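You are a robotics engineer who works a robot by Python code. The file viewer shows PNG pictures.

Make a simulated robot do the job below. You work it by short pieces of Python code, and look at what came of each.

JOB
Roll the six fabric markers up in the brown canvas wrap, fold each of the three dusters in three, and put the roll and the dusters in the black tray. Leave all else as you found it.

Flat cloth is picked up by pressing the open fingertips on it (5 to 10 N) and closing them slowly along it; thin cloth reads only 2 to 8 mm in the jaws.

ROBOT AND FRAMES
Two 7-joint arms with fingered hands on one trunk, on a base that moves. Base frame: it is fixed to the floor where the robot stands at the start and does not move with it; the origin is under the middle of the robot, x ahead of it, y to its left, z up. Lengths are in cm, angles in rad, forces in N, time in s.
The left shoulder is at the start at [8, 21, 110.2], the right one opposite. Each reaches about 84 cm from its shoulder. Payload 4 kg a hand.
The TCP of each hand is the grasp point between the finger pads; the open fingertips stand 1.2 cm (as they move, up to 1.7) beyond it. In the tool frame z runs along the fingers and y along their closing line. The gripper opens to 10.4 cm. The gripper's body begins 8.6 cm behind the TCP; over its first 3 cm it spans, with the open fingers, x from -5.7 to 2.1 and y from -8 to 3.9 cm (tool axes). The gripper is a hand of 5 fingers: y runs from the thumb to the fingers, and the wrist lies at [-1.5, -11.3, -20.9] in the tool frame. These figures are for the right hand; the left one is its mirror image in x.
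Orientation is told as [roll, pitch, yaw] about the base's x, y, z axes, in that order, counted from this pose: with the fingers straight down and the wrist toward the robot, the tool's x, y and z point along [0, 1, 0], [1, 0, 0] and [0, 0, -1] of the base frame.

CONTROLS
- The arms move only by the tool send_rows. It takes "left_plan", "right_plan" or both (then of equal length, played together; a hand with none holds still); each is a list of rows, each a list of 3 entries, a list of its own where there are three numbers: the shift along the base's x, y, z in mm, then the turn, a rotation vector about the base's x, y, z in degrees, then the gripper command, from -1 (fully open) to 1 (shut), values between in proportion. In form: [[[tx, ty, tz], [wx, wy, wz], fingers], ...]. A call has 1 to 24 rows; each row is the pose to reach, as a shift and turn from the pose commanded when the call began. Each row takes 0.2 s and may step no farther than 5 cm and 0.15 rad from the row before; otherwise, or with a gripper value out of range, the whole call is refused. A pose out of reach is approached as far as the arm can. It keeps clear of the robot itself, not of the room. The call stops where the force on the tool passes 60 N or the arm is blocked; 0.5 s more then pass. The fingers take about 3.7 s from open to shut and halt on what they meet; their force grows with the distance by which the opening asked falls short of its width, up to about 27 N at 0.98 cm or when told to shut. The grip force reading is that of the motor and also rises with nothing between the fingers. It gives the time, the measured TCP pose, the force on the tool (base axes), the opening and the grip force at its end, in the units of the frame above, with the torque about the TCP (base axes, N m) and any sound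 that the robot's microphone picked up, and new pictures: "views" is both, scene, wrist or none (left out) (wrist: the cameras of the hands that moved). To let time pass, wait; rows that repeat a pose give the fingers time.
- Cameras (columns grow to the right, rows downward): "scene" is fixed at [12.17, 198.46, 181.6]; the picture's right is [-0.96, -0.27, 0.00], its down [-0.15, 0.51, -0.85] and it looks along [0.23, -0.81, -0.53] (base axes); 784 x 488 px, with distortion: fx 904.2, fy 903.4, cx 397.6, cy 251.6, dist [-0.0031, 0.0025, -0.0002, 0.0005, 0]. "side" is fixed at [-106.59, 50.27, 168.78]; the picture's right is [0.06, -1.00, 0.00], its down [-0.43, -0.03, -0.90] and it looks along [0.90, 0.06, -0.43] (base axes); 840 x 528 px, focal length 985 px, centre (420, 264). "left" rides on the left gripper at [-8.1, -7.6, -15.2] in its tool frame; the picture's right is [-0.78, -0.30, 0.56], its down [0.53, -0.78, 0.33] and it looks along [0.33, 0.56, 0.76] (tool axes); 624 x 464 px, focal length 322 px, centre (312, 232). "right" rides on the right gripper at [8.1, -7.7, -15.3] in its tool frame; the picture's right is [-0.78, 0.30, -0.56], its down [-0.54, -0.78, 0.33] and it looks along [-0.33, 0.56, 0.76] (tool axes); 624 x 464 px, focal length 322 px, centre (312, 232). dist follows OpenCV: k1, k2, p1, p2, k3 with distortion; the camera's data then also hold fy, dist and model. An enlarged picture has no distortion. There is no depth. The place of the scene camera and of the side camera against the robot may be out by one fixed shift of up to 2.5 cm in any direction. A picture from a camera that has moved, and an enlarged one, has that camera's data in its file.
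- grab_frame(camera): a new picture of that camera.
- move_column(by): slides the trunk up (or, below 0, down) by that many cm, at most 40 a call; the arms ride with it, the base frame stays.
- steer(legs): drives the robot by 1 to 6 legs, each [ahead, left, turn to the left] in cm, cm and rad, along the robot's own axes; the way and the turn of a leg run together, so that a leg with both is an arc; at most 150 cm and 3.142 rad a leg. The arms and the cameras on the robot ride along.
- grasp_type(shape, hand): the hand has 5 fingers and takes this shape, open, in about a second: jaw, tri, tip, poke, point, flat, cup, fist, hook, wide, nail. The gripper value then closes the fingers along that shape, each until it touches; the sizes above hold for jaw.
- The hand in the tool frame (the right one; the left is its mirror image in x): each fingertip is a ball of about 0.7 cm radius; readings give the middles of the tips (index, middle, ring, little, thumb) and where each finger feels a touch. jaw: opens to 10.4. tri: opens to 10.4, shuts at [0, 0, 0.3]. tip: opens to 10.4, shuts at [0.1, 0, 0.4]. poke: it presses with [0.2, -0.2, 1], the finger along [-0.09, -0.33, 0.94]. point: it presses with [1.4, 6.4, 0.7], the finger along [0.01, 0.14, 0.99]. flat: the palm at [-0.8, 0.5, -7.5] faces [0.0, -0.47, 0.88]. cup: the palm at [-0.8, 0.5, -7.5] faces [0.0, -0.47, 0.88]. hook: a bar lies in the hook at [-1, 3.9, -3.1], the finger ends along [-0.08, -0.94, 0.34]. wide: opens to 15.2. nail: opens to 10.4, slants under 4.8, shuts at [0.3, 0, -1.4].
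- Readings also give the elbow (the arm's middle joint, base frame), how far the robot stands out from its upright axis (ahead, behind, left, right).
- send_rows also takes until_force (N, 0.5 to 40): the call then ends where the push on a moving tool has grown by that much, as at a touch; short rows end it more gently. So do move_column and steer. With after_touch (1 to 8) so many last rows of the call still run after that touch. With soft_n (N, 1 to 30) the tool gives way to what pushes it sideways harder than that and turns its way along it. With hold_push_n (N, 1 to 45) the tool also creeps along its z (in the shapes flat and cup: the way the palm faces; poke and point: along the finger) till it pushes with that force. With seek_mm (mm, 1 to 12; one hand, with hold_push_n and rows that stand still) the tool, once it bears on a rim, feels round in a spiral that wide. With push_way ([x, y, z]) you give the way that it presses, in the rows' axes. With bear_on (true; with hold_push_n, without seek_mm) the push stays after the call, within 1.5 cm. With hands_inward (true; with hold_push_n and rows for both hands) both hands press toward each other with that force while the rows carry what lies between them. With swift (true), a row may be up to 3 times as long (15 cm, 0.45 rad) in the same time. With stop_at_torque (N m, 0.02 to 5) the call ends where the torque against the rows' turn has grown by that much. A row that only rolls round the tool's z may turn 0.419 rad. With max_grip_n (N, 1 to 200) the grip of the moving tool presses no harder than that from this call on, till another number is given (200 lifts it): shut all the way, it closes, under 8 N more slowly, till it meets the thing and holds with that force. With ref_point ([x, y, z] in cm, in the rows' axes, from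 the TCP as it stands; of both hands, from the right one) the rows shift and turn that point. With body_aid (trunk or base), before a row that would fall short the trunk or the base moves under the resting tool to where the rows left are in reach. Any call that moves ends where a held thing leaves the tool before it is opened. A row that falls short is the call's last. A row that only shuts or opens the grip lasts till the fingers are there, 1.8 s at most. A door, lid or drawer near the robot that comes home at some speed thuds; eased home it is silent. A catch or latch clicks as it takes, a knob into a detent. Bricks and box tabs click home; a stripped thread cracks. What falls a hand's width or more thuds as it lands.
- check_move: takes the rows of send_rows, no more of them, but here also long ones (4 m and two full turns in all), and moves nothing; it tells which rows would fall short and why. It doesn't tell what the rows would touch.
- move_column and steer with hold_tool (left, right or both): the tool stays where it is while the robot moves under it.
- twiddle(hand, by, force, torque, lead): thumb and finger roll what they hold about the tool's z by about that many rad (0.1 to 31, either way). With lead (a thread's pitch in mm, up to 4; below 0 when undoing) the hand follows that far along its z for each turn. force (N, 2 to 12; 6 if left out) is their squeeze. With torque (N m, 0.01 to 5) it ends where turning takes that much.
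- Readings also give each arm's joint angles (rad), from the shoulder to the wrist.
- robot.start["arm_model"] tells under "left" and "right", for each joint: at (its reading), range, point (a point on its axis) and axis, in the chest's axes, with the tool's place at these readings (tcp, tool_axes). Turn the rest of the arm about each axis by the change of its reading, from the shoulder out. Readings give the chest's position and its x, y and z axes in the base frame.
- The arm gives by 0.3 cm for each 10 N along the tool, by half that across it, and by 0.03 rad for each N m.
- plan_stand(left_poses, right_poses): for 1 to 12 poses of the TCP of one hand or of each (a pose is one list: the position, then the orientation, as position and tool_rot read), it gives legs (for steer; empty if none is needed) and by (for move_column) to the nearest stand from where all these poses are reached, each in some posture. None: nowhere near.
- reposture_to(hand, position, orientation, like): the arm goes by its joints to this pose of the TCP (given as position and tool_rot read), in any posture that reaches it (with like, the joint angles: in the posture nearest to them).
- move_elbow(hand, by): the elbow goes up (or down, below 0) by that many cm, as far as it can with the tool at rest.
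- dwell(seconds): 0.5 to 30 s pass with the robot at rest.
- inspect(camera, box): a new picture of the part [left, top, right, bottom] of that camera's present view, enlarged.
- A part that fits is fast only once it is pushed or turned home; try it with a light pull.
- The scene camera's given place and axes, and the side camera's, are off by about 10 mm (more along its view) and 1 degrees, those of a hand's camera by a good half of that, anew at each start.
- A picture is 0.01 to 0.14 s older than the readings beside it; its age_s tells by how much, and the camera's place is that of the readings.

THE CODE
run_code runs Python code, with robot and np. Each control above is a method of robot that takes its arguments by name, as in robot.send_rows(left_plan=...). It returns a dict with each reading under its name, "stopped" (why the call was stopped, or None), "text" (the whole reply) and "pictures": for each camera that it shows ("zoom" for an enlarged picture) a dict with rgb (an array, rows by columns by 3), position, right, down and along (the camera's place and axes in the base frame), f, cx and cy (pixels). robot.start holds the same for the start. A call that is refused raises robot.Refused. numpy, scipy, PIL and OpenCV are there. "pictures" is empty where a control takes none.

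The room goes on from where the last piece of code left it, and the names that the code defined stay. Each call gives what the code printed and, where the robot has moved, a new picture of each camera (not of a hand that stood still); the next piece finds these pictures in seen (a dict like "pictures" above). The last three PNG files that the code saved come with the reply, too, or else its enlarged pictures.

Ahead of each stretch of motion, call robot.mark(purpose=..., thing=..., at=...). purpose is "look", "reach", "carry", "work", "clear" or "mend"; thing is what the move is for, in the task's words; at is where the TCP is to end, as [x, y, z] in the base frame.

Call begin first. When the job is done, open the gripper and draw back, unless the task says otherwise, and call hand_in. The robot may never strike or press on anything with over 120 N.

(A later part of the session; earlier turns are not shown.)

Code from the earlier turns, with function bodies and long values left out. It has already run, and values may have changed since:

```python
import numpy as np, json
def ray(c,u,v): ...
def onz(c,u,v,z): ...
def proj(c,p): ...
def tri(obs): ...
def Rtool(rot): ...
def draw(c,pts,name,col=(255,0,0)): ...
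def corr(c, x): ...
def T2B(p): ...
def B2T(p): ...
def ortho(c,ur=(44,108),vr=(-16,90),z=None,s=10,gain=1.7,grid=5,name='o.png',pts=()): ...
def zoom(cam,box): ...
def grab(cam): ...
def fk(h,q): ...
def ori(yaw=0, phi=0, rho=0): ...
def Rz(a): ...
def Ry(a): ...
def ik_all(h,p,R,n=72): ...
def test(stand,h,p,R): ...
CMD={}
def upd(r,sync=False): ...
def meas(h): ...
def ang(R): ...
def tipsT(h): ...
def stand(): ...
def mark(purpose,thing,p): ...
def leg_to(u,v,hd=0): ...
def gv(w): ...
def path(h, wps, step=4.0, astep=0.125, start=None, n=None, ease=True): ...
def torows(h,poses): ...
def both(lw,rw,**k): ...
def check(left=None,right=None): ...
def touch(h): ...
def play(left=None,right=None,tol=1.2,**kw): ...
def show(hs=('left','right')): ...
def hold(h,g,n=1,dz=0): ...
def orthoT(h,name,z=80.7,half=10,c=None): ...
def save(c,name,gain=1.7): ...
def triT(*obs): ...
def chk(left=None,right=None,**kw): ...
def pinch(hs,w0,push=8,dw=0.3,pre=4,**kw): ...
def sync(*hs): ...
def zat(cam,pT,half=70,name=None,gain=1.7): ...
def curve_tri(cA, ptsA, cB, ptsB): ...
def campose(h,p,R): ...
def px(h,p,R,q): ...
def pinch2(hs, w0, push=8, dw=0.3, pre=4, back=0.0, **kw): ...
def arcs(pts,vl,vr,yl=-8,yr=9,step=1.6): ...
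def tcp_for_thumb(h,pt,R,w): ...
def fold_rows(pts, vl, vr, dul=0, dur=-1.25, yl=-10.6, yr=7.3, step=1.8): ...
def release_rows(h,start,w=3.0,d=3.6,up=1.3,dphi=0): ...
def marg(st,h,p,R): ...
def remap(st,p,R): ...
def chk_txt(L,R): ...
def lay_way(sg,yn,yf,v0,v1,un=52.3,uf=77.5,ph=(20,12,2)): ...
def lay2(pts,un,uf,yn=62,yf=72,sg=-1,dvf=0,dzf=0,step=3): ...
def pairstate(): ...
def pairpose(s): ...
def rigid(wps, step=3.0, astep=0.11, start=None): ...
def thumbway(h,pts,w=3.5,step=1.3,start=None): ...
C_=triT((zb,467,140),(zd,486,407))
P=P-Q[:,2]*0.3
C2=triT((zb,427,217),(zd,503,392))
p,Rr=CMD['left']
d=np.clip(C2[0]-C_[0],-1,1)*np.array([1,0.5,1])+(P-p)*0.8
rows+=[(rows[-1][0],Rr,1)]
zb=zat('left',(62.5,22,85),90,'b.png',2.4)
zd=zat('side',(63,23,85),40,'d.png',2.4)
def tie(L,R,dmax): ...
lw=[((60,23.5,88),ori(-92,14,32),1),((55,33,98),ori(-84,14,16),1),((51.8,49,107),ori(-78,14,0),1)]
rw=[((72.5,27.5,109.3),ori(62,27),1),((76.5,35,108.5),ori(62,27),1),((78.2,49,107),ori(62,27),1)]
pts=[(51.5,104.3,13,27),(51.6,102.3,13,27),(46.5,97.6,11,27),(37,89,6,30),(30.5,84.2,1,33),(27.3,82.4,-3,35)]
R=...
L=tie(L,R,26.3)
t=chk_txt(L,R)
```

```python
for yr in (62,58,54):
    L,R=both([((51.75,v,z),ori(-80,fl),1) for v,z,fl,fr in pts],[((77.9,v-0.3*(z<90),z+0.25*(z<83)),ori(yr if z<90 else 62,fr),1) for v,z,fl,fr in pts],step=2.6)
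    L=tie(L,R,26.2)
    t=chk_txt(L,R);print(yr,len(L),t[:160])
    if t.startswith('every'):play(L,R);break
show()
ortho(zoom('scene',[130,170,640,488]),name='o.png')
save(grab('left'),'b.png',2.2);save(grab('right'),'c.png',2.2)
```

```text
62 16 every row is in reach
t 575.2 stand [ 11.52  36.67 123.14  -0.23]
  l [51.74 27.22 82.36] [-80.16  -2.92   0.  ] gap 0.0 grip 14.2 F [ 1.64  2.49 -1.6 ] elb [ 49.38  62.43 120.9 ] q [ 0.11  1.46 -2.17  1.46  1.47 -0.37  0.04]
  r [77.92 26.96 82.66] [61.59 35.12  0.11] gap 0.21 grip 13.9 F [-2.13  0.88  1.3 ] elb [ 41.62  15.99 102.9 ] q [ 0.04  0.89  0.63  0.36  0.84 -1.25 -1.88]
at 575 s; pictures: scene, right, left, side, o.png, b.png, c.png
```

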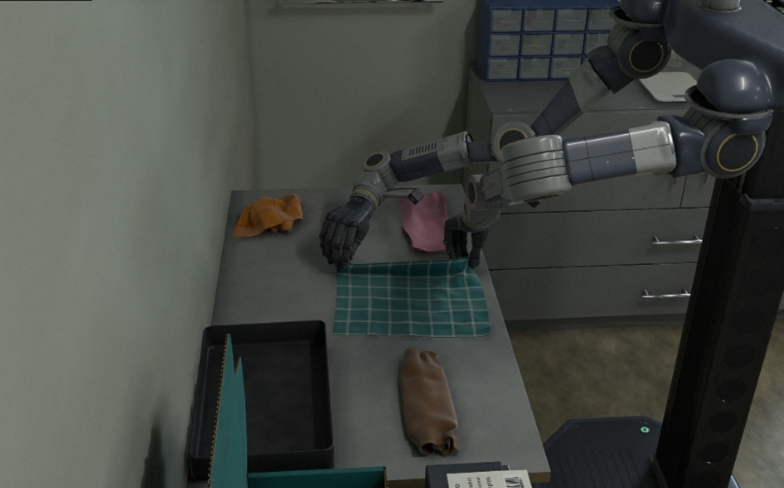

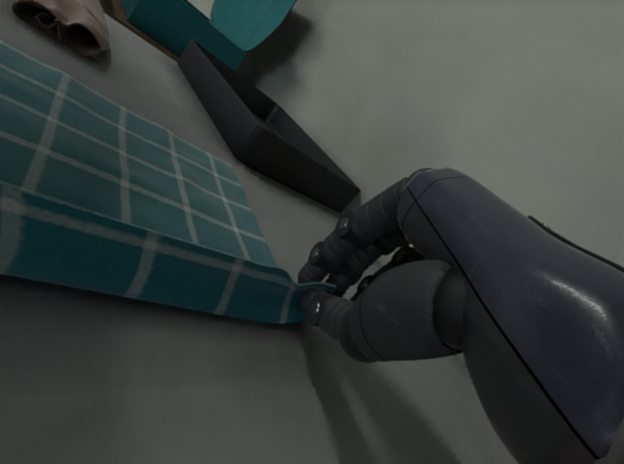

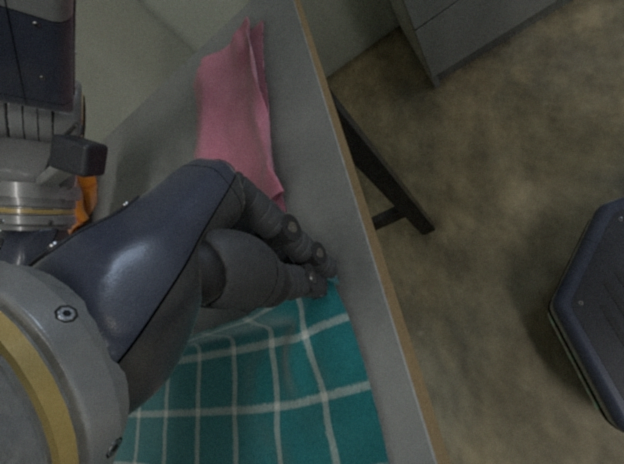

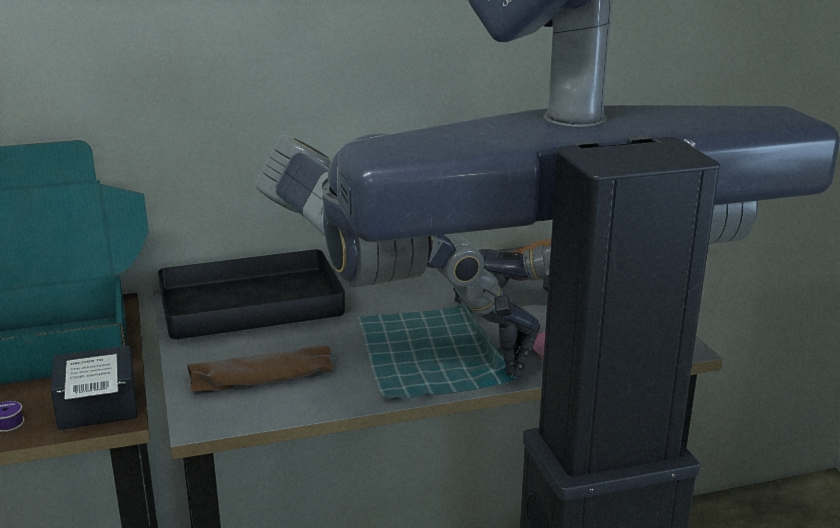

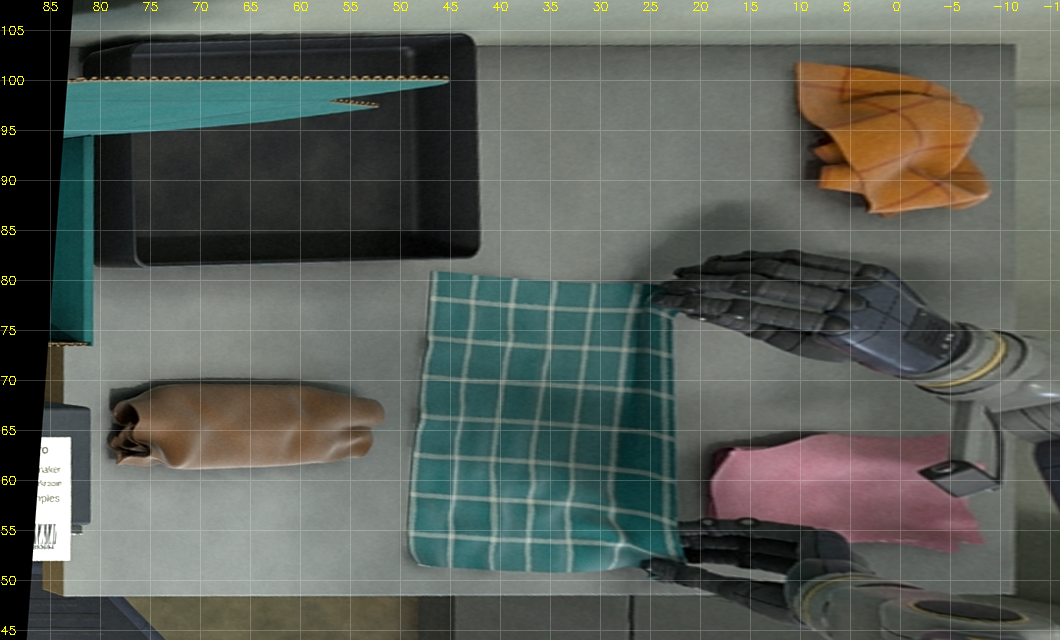

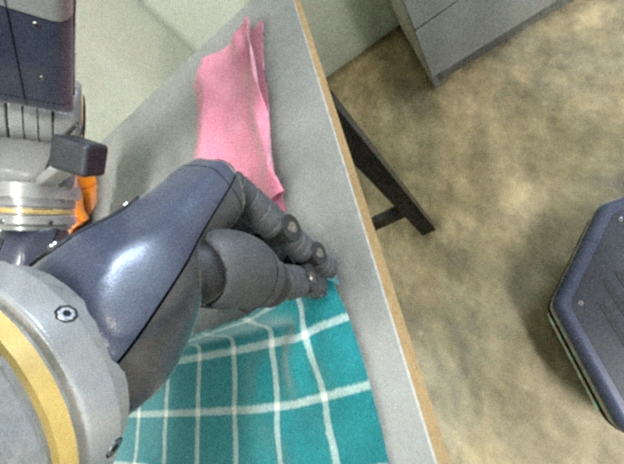

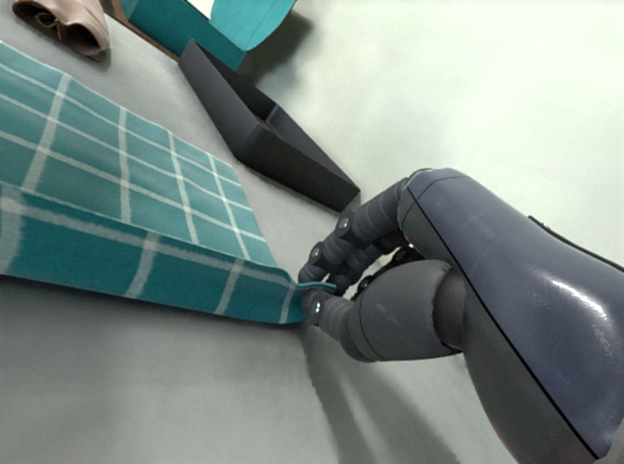

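```python
sync()
for fl,fr,yr in [(-10,48,58),(-6,45,56),(-3,42,54)]:
    L,R=both([((51.9,25.2,81.4),ori(-82,fl),1)],[((77.8,24.7,81.95),ori(yr,fr),1)],step=0.8)
    p,Rr,g=L[-1];y=Rr[:,1].copy();y[2]=0
    L2=[(p+y*0.6+[0,0,0.1],Rr,gv(1.2)),(p+y*1.2+[0,0,0.3],Rr,gv(2.4))]+path('left',[(p+y*2.2+[0,0,0.7],ori(-82,fl+6),gv(2.4)),(p+y*3.0+[0,0,2],ori(-82,fl+10),gv(2.4)),(p+y*3+[0,0,5],ori(-80,6),gv(3))],start=(p+y*1.2+[0,0,0.3],Rr,gv(2.4)),step=1.0,n=7)
    p,Rr,g=R[-1];y=Rr[:,1].copy();y[2]=0;y/=np.linalg.norm(y)
    R2=[(p+[0,0,0.4],Rr,gv(1.2)),(p+[0,0,0.85],Rr,gv(2.4))]+path('right',[(p-y*2+[0,0,1.0],Rr,gv(2.4)),(p-y*3.8+[0,0,2],ori(yr,fr-8),gv(2.6)),(p-y*4+[0,0,5.5],ori(yr-6,fr-16),gv(3.2))],start=(p+[0,0,0.85],Rr,gv(2.4)),step=1.0,n=7)
    t=chk_txt(L+L2,R+R2);print(fl,fr,len(L),t[:200])
    if t.startswith('every'):
        if play(L,R):
            zat('scene',(65,28,81),95,'a.png',2.4)
            mark('clear','teal duster',L2[-1][0]);play(L2,R2)
        break
show()
ortho(zoom('scene',[130,170,640,488]),name='o.png')
save(grab('right'),'c.png',2.2)
```

```text
-10 48 4 every row is in reach
t 578.9 stand [ 11.52  36.67 123.12  -0.23]
  l [52.29 22.23 86.37] [-80.11   5.61   0.  ] gap 3.04 grip 0.1 F [ 0.74  1.75 -1.8 ] elb [ 49.42  61.66 121.2 ] q [ 0.08  1.47 -2.09  1.46  1.45 -0.3   0.09]
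  r [75.64 21.28 87.52] [52.19 32.09 -0.  ] gap 3.27 grip 0.0 F [-0.65 -0.62 -1.1 ] elb [37.25 18.   99.  ] q [-0.06  0.69  0.65  0.94  0.81 -1.36 -1.55]
at 579 s; pictures: scene, right, left, side, a.png, o.png, c.png
```

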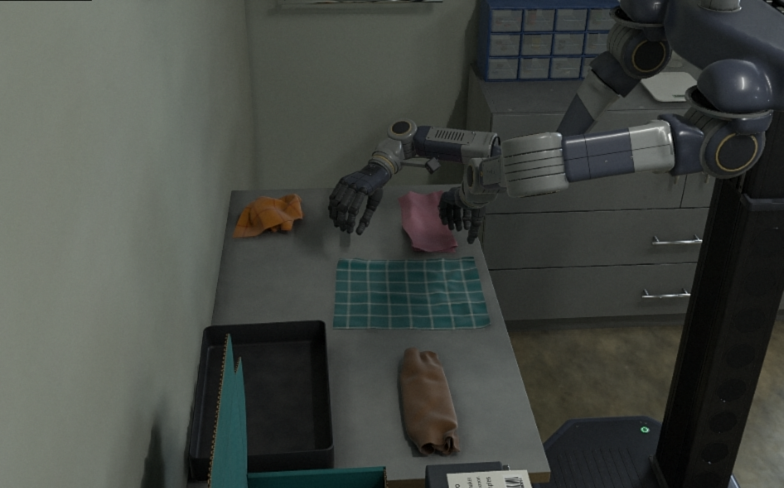

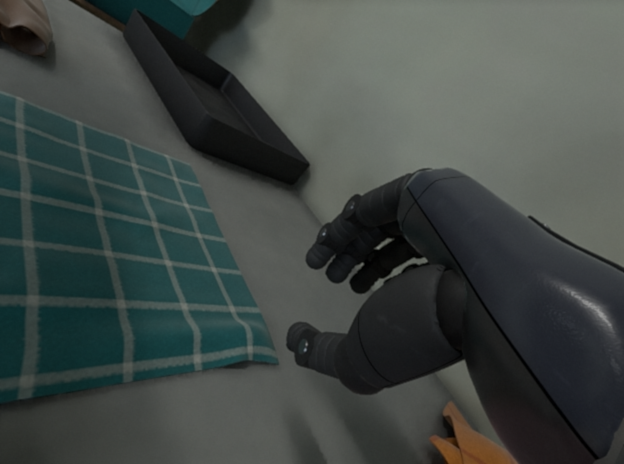

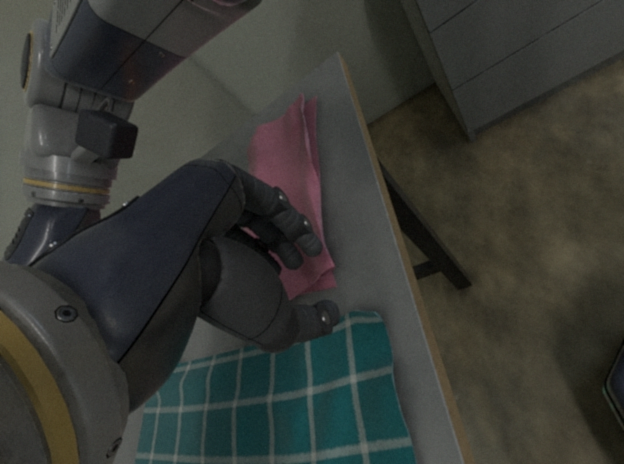

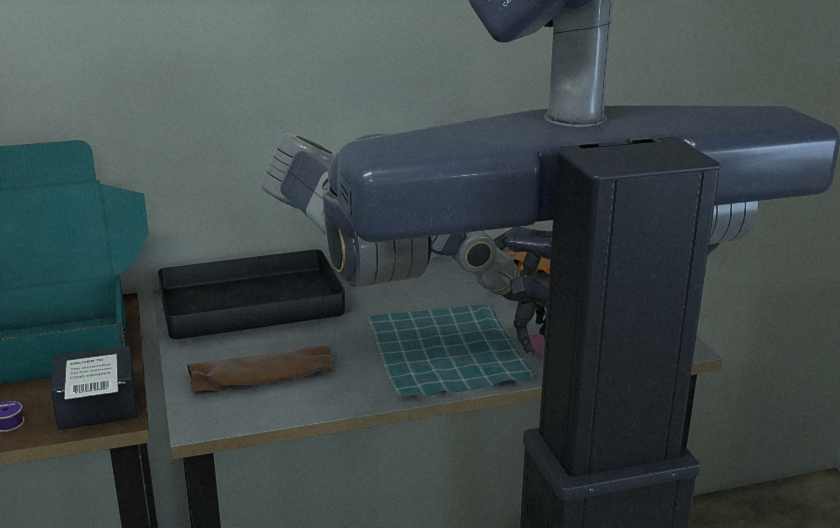

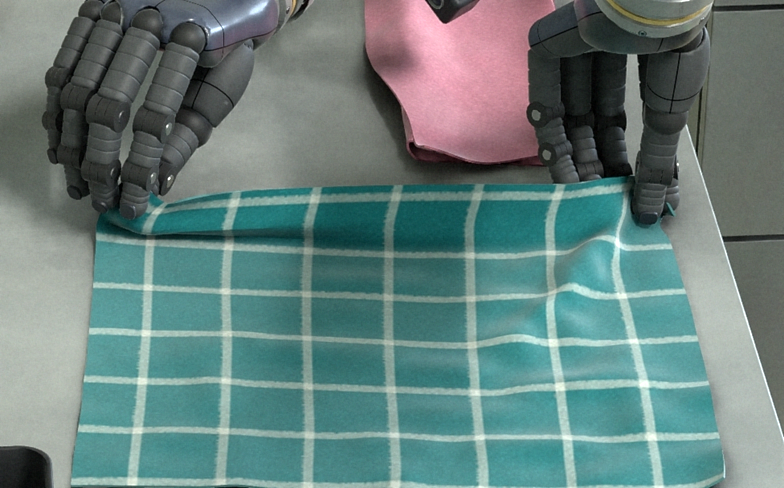

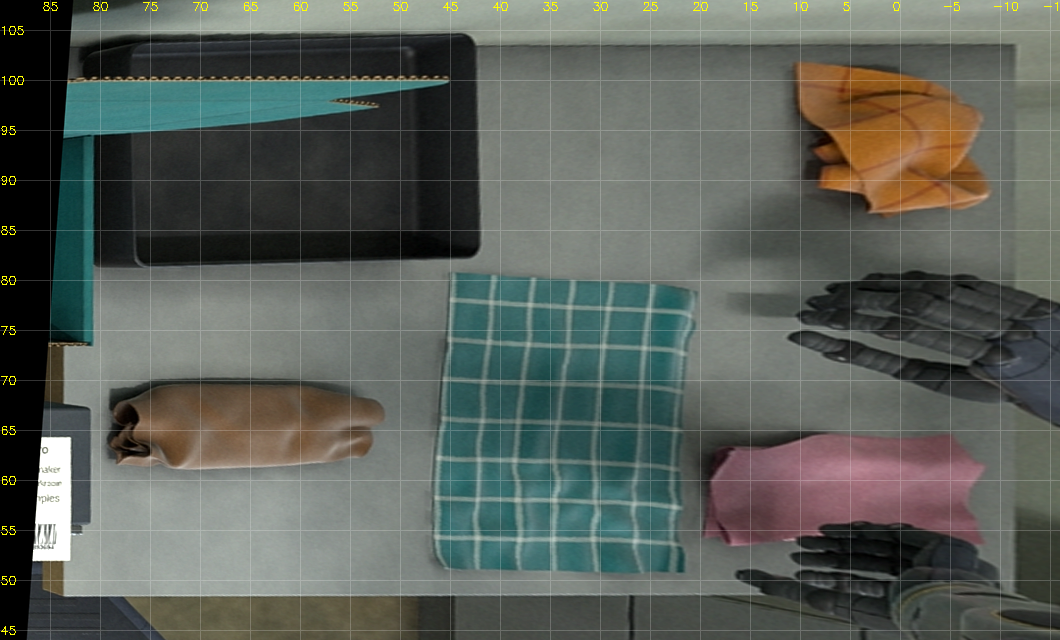

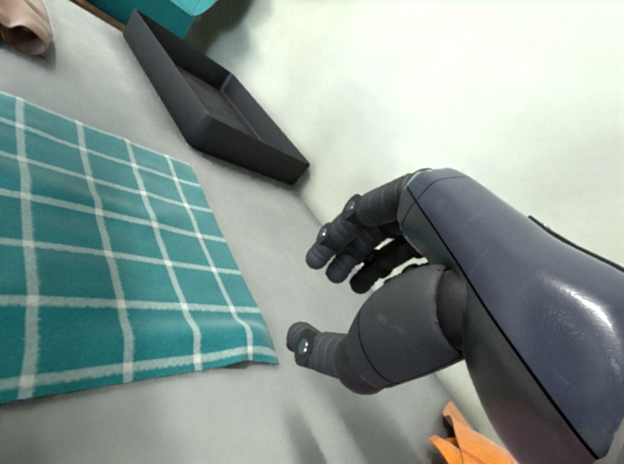

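```python
sync()
mark('reach','teal duster',(70.8,42.6,81.5))
L,R=both([((55,32,89),ori(-60,6),gv(4)),((68,42.6,87),ori(-16,2),gv(4.8)),((70.8,42.6,84),ori(-10.6,0.7),gv(4.8)),((70.8,42.6,81.5),ori(-10.6,0.7),gv(4.8))],
         [((73,20,88.5),ori(36,20),gv(4)),((70.5,22.5,86.5),ori(12,4),gv(4.8)),((70,24.2,84),ori(7.3,0.1),gv(4.8)),((70,24.2,81.5),ori(7.3,0.1),gv(4.8))],step=3)
t=chk_txt(L,R);print(len(L),t)
if t.startswith('every') and play(L,R):
    pinch2(['left','right'],4.8,push=7,back=0,max_grip_n=14)
show()
ortho(zoom('scene',[130,170,640,488]),name='o.png')
save(grab('left'),'l.png',2.2); save(grab('right'),'r.png',2.2)
```

```text
14 every row is in reach
  > ['left_mean force: [0.28, 1.86, 6.46]', 'right_mean force: [0.9, -0.15, 6.38]']
t 588.7 stand [ 11.52  36.67 123.16  -0.23]
  l [70.91 42.58 81.12] [-10.38   1.38  -0.11] gap 0.97 grip 14.0 F [0.59 1.91 7.5 ] elb [ 44.49  70.36 111.6 ] q [ 0.41  1.16 -1.82  1.24  0.6  -0.81  1.13]
  r [70.07 24.32 81.21] [ 7.21  0.29 -0.23] gap 0.76 grip 14.1 F [ 0.62 -0.65  7.9 ] elb [29.4  22.77 95.7 ] q [-0.53  0.47  0.56  1.32 -0.14 -1.08 -0.17]
at 589 s; pictures: scene, right, left, side, o.png, l.png, r.png
```

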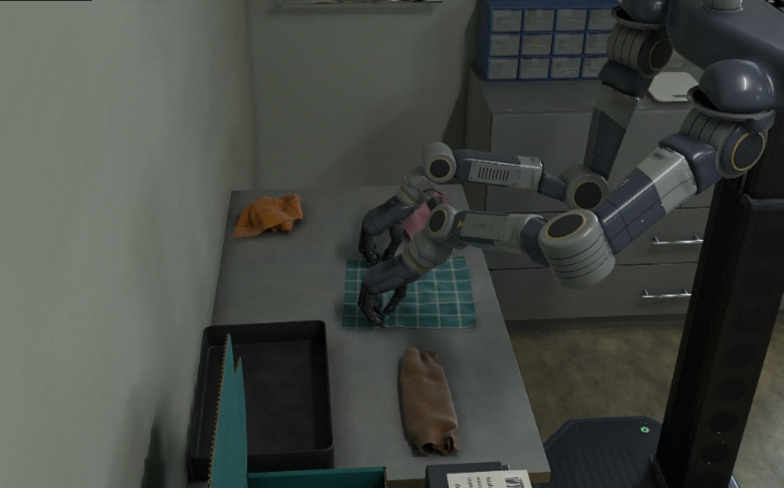

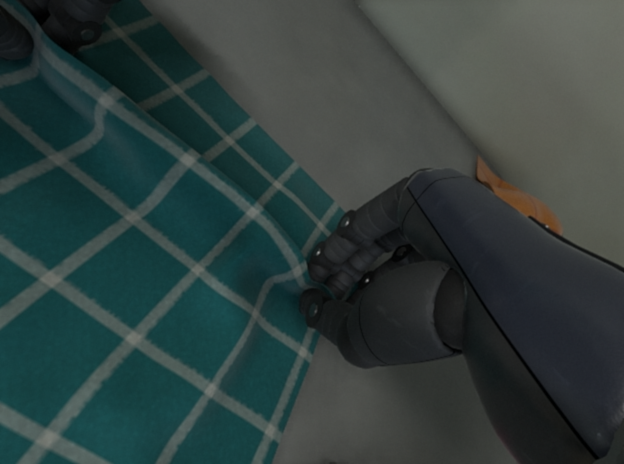

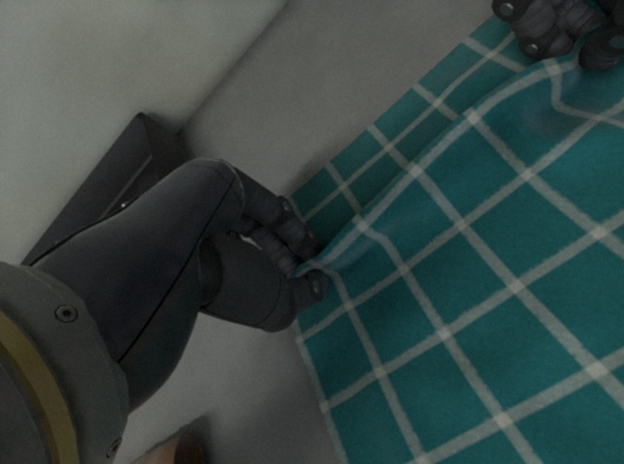

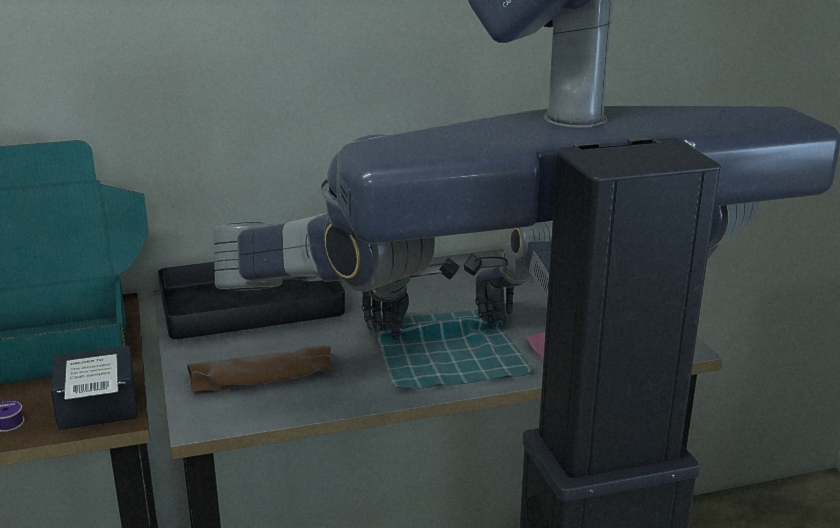

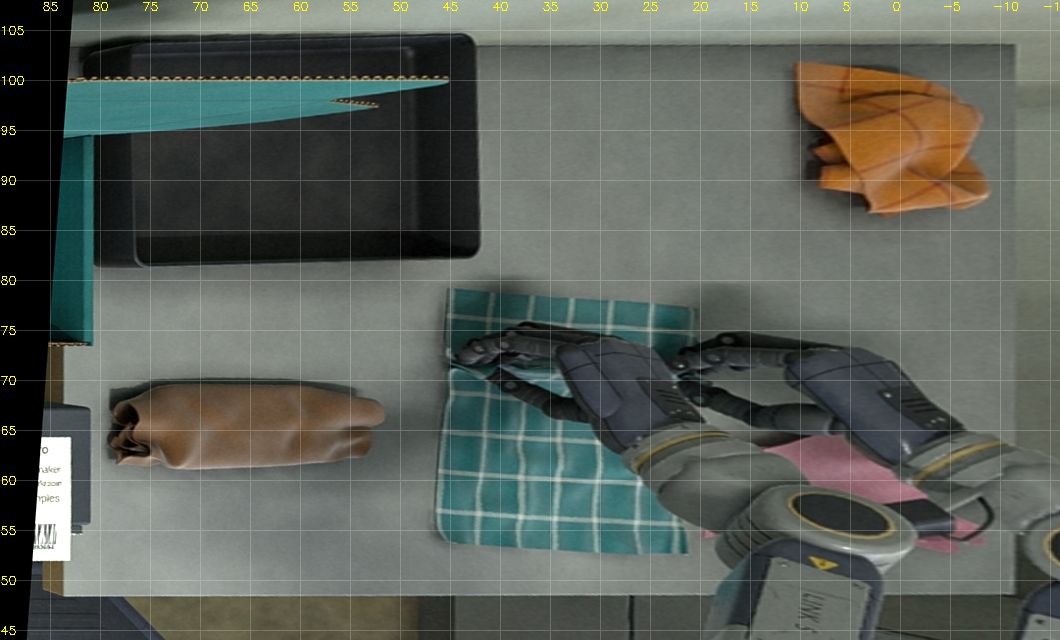

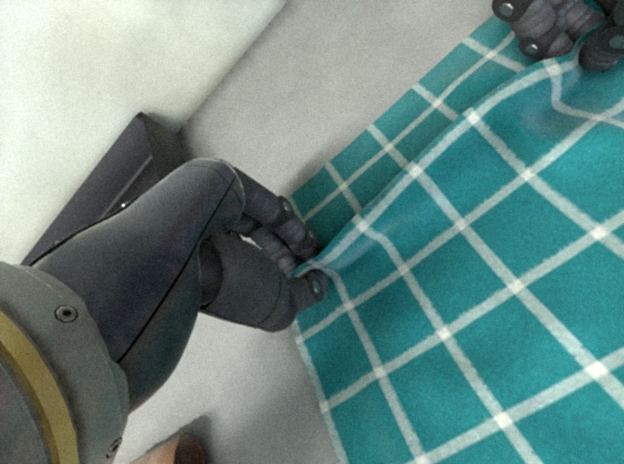

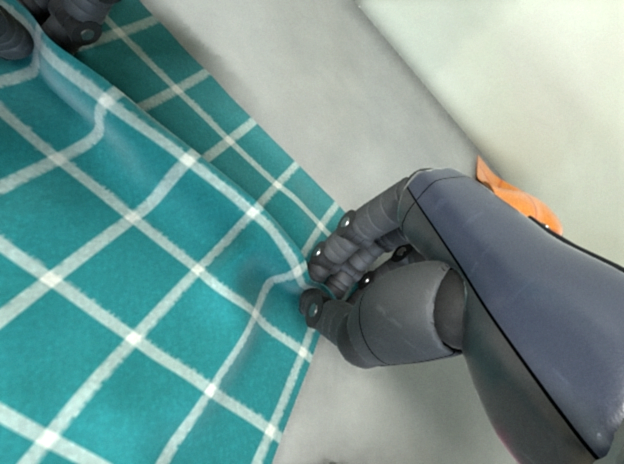

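```python
sync()
mark('work','teal duster',(54.5,43.2,82.9))
pts=[(70.1,82.9,2,0.0),(68.1,85.3,8,0.05),(64.3,87.3,16,0.1),(59.8,86.6,24,0.2),(56.6,84.6,30,0.3),(54.6,83.05,34,0.3)]
L,R=fold_rows(pts,42.75,24.1,dur=-0.95,step=1.8)
L2=release_rows('left',L[-1],dphi=-14,d=3.3);R2=release_rows('right',R[-1],dphi=-14,d=3.3)
t=chk_txt(L+L2,R+R2);print(len(L),t)
if t.startswith('every'):play(L,R)
show()
ortho(zoom('scene',[130,170,640,488]),name='o.png')
save(grab('left'),'l.png',2.2); save(grab('right'),'r.png',2.2)
```

```text
13 every row is in reach
t 592.7 stand [ 11.52  36.67 123.14  -0.23]
  l [54.48 43.09 82.59] [-10.66  33.52   0.11] gap 0.76 grip 13.7 F [-0.15  0.16  1.2 ] elb [ 32.16  76.84 103.4 ] q [ 0.94  0.81 -2.45  1.81 -0.82 -1.19  1.86]
  r [53.61 24.34 82.59] [ 7.39 33.8  -0.11] gap 0.46 grip 14.0 F [-0.02  0.54  0.8 ] elb [ 4.45 10.83 97.5 ] q [-0.33 -0.48  0.    1.86 -0.89 -0.23  0.94]
at 593 s; pictures: scene, right, left, side, o.png, l.png, r.png
```

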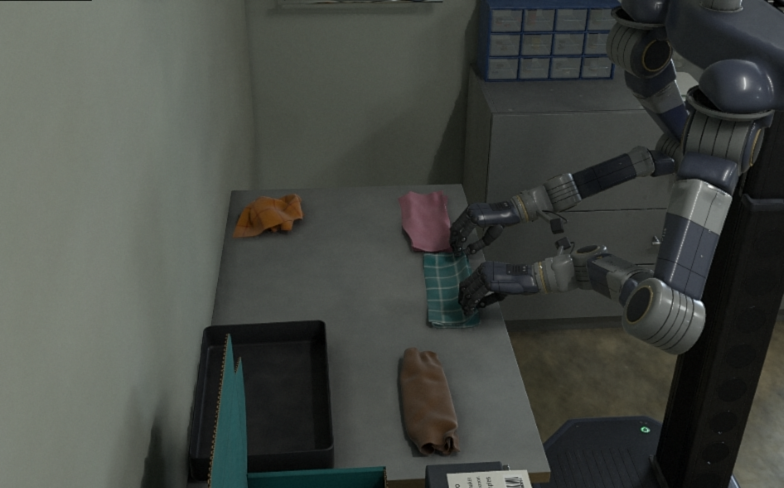

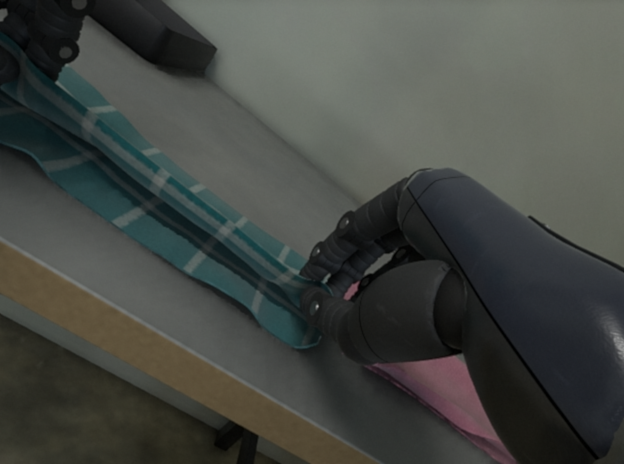

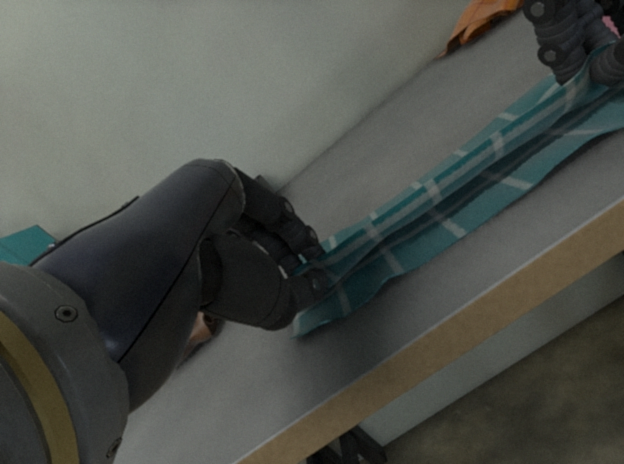

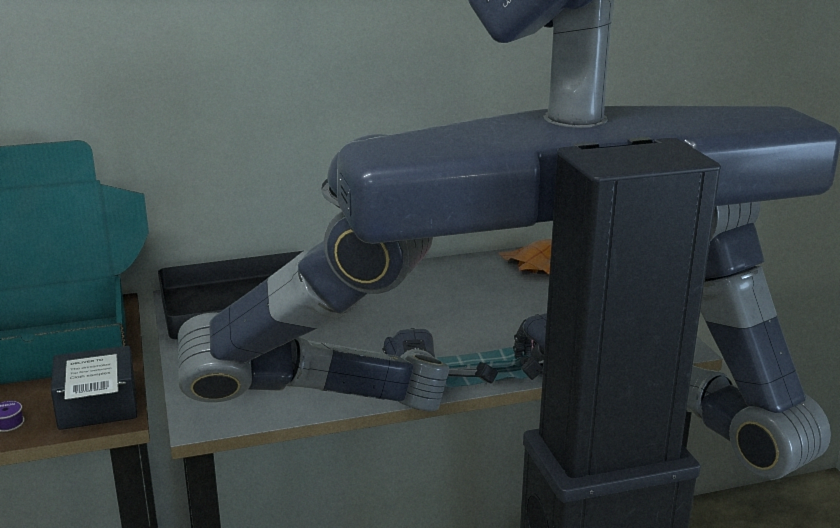

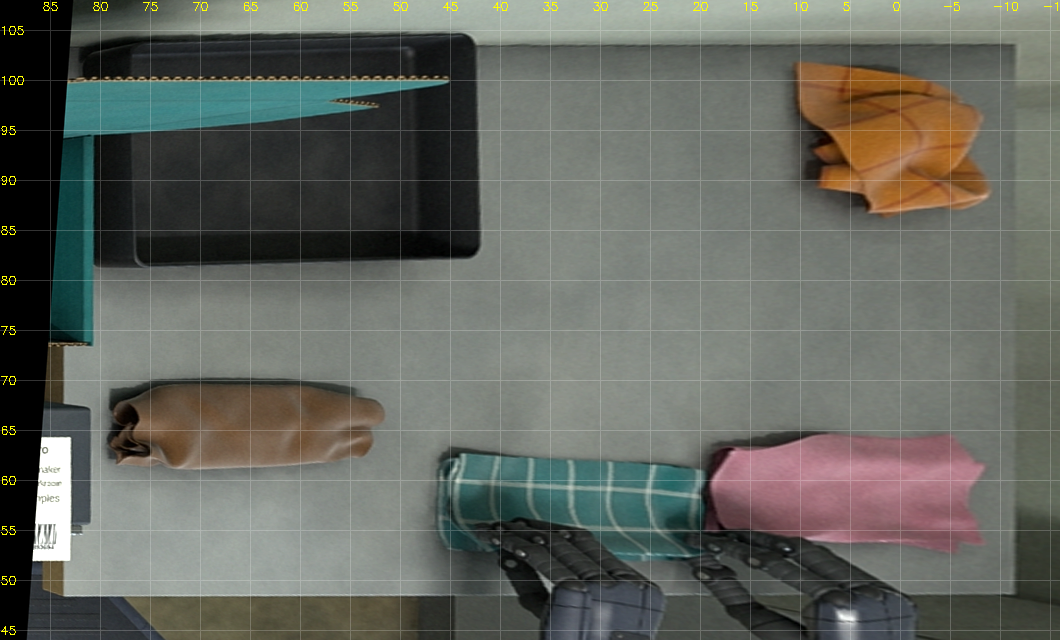

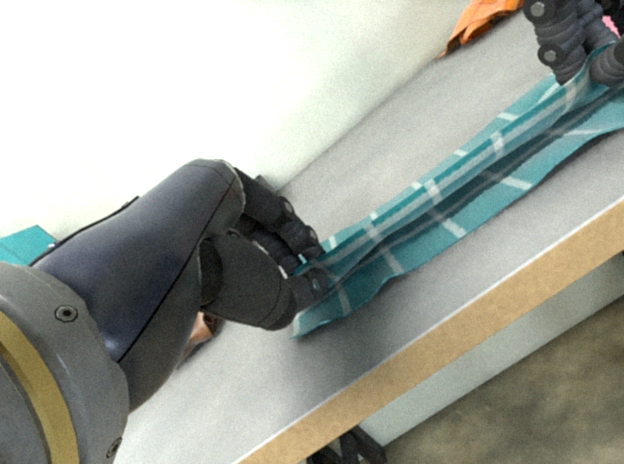

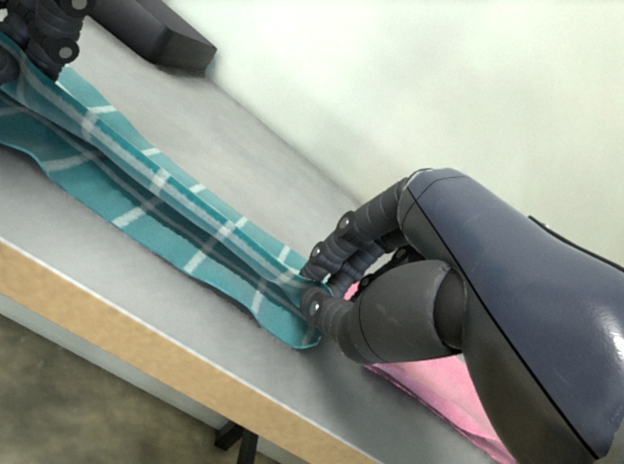

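```python
za=zat('scene',(56,42,81.5),42,'a.png',2.4)
zb=zat('left',(54,33,82),130,'b.png',2.2);zc=zat('right',(54,34,82),130,'c.png',2.2)
```

```text
at 593 s; pictures: a.png, b.png, c.png
```

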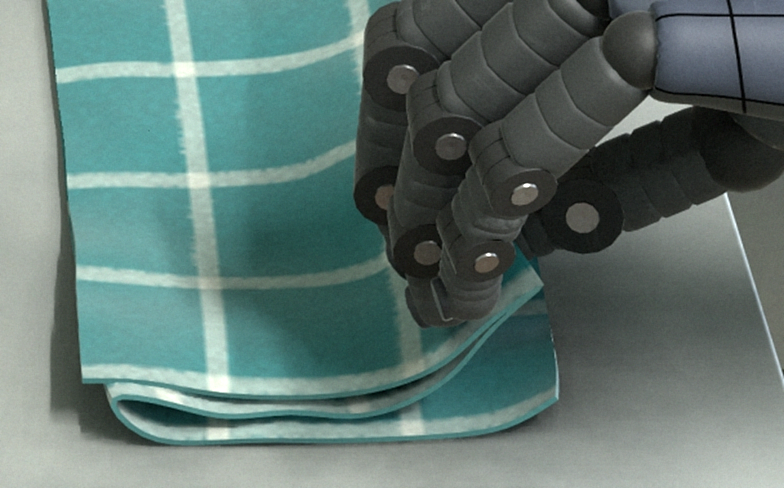

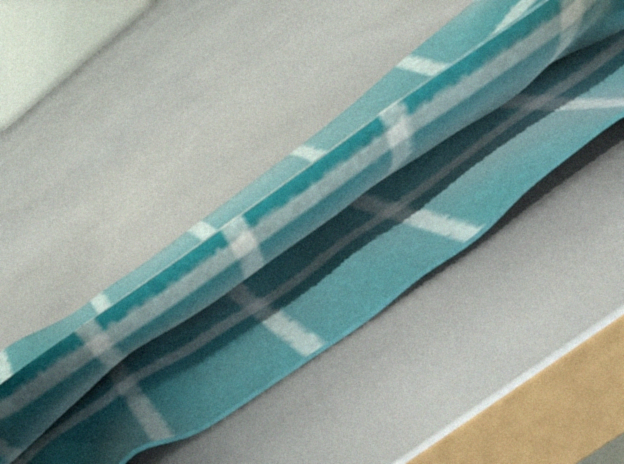

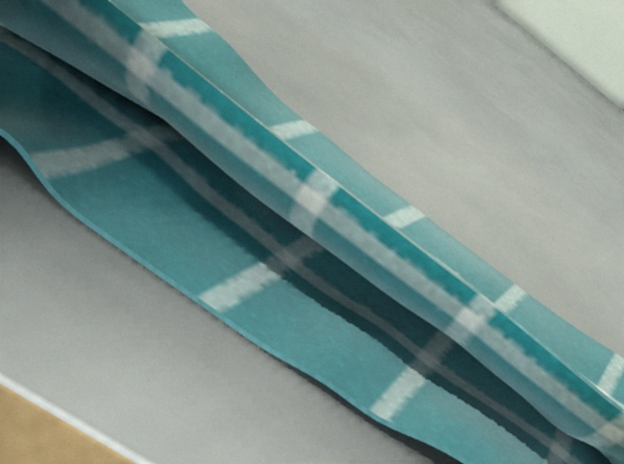

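```python
sync()
mark('clear','teal duster',(51,43.7,88.5))
L2=release_rows('left',(CMD['left'][0]+[0,0,0.1],CMD['left'][1],1),dphi=-14,d=3.3);R2=release_rows('right',(CMD['right'][0]+[0,0,0.1],CMD['right'][1],1),dphi=-14,d=3.3)
if chk(L2,R2):play(L2,R2)
show()
ortho(zoom('scene',[130,170,640,488]),name='o.png')
za=zat('scene',(57,33,81),70,'a.png',2.2);save(grab('right'),'r.png',2.2)
```

```text
t 596.1 stand [ 11.52  36.67 123.14  -0.23]
  l [51.03 43.79 88.47] [-10.61  19.42  -0.11] gap 3.86 grip 0.1 F [-0.47  2.51 -0.8 ] elb [ 32.55  78.51 105.6 ] q [ 0.96  0.9  -2.27  2.15 -0.34 -1.3   1.5 ]
  r [50.   23.79 88.5 ] [ 7.5  19.6   0.11] gap 3.7 grip 0.1 F [ 0.14 -0.79 -1.7 ] elb [ 6.91  5.58 97.8 ] q [-0.73 -0.5   0.27  2.21 -0.3  -0.82  0.51]
at 596 s; pictures: scene, right, left, side, o.png, a.png, r.png
```

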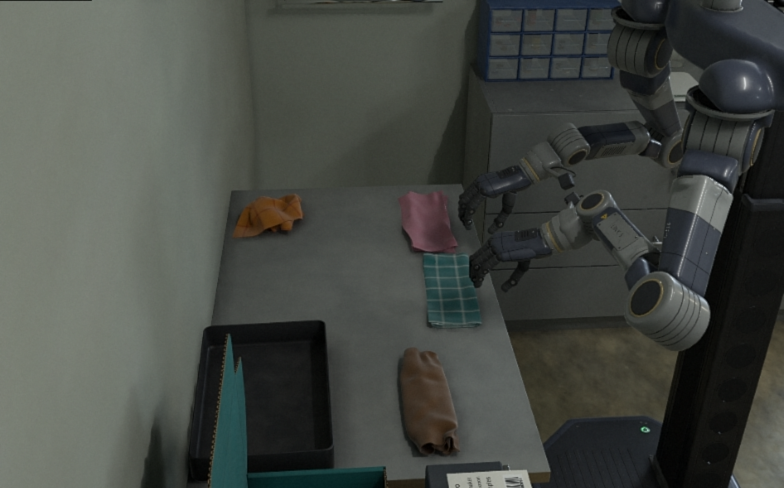

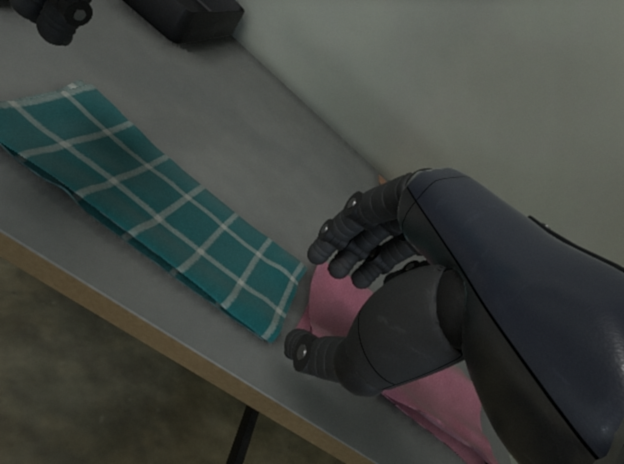

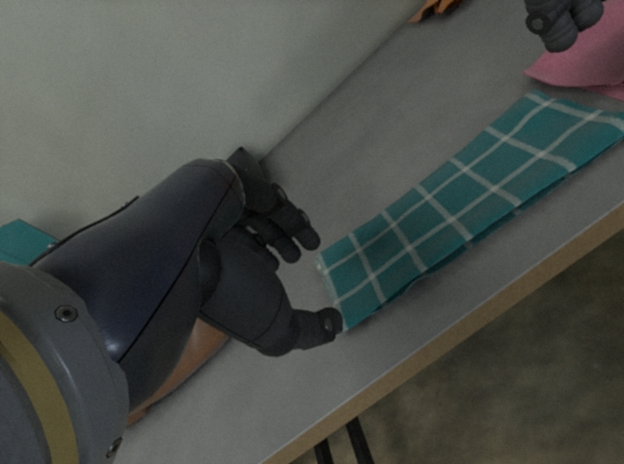

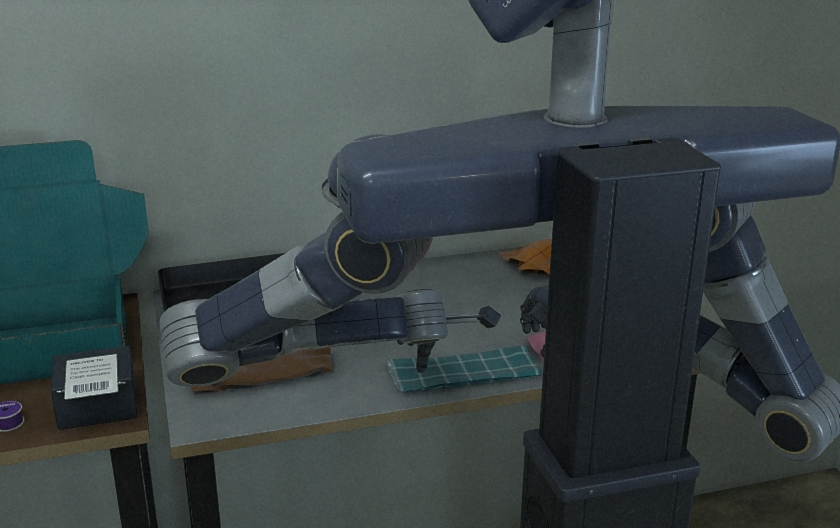

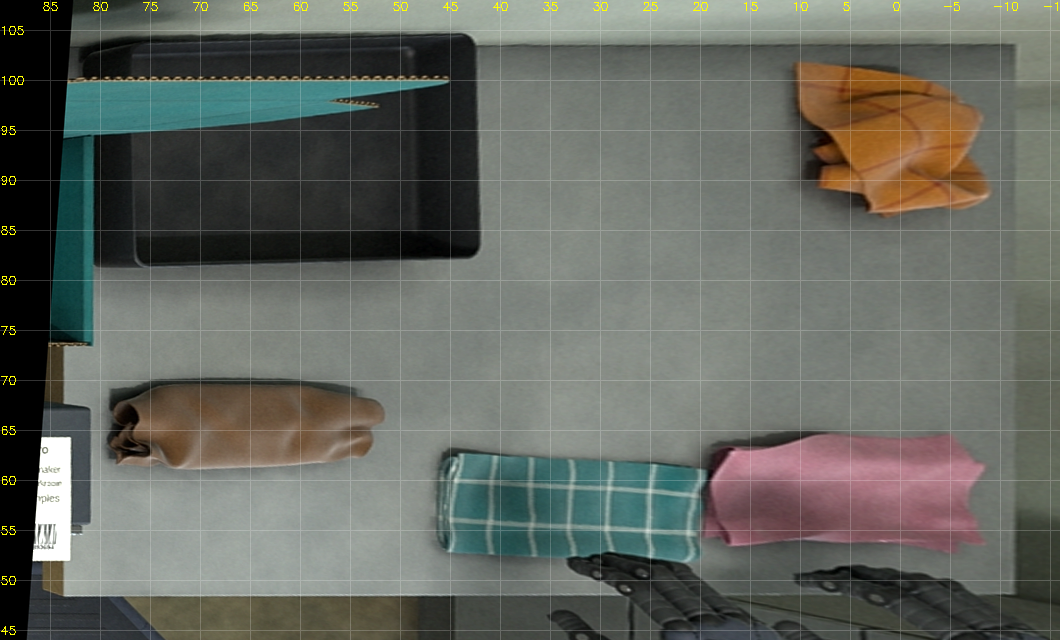

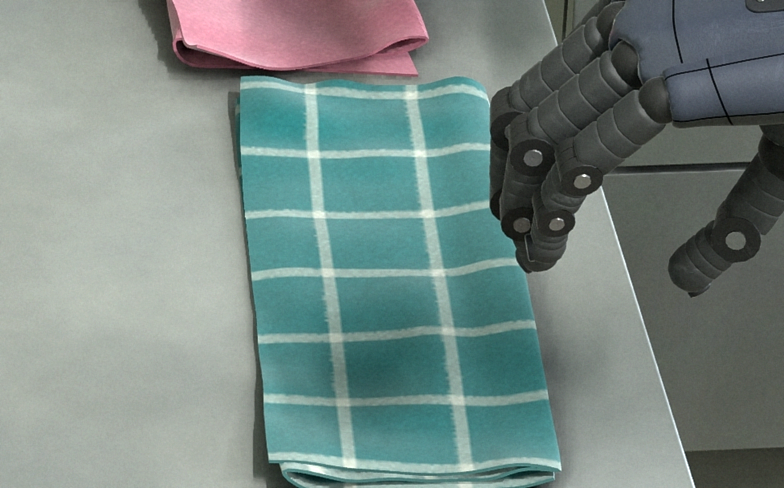

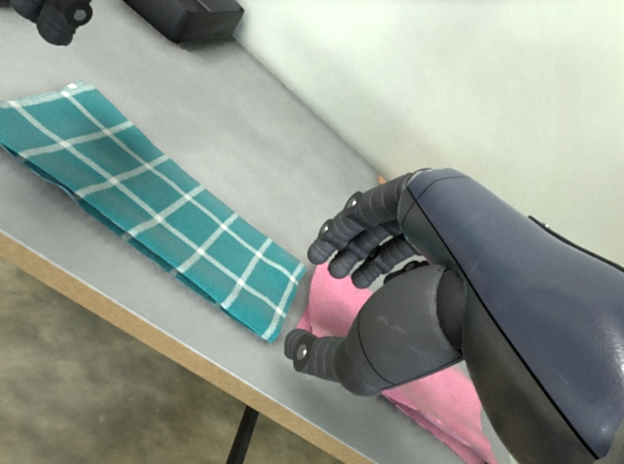

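```python
mark('reach','orange duster',(80,14,93))
upd(robot.steer(legs=[leg_to(22,10,0)]),True)
L,R=both([((71,17,93),ori(-13,14),gv(4)),((80,16,93),ori(-15,10),gv(4))],[((71,-4,93),ori(12,14),gv(4)),((80,-5,93),ori(15,10),gv(4))],step=3.5)
ok=chk(L,R);print(ok)
if ok:play(L,R)
show()
ol=zat('left',(92,4,82),130,'ol.png',2.0)
or_=zat('right',(92,4,82),130,'or.png',2.0)
os_=zat('scene',(93,4,82),55,'os.png',2.2)
```

```text
True
t 601.2 stand [ 22.71  10.42 123.18   0.22]
  l [80.04 15.99 93.02] [-14.79  10.2   -0.11] gap 3.86 grip 0.1 F [-0.28  1.59 -1.1 ] elb [ 52.66  48.27 112.6 ] q [ 0.57  1.21 -1.64  1.61  0.52 -0.99  1.03]
  r [80.06 -4.95 92.9 ] [14.89 10.03 -0.23] gap 3.7 grip 0.0 F [-0.29 -0.21  1.  ] elb [41.11 -3.07 96.2 ] q [-0.52  0.5   0.68  1.67  0.03 -1.31 -0.47]
at 601 s; pictures: scene, right, left, side, ol.png, or.png, os.png
```

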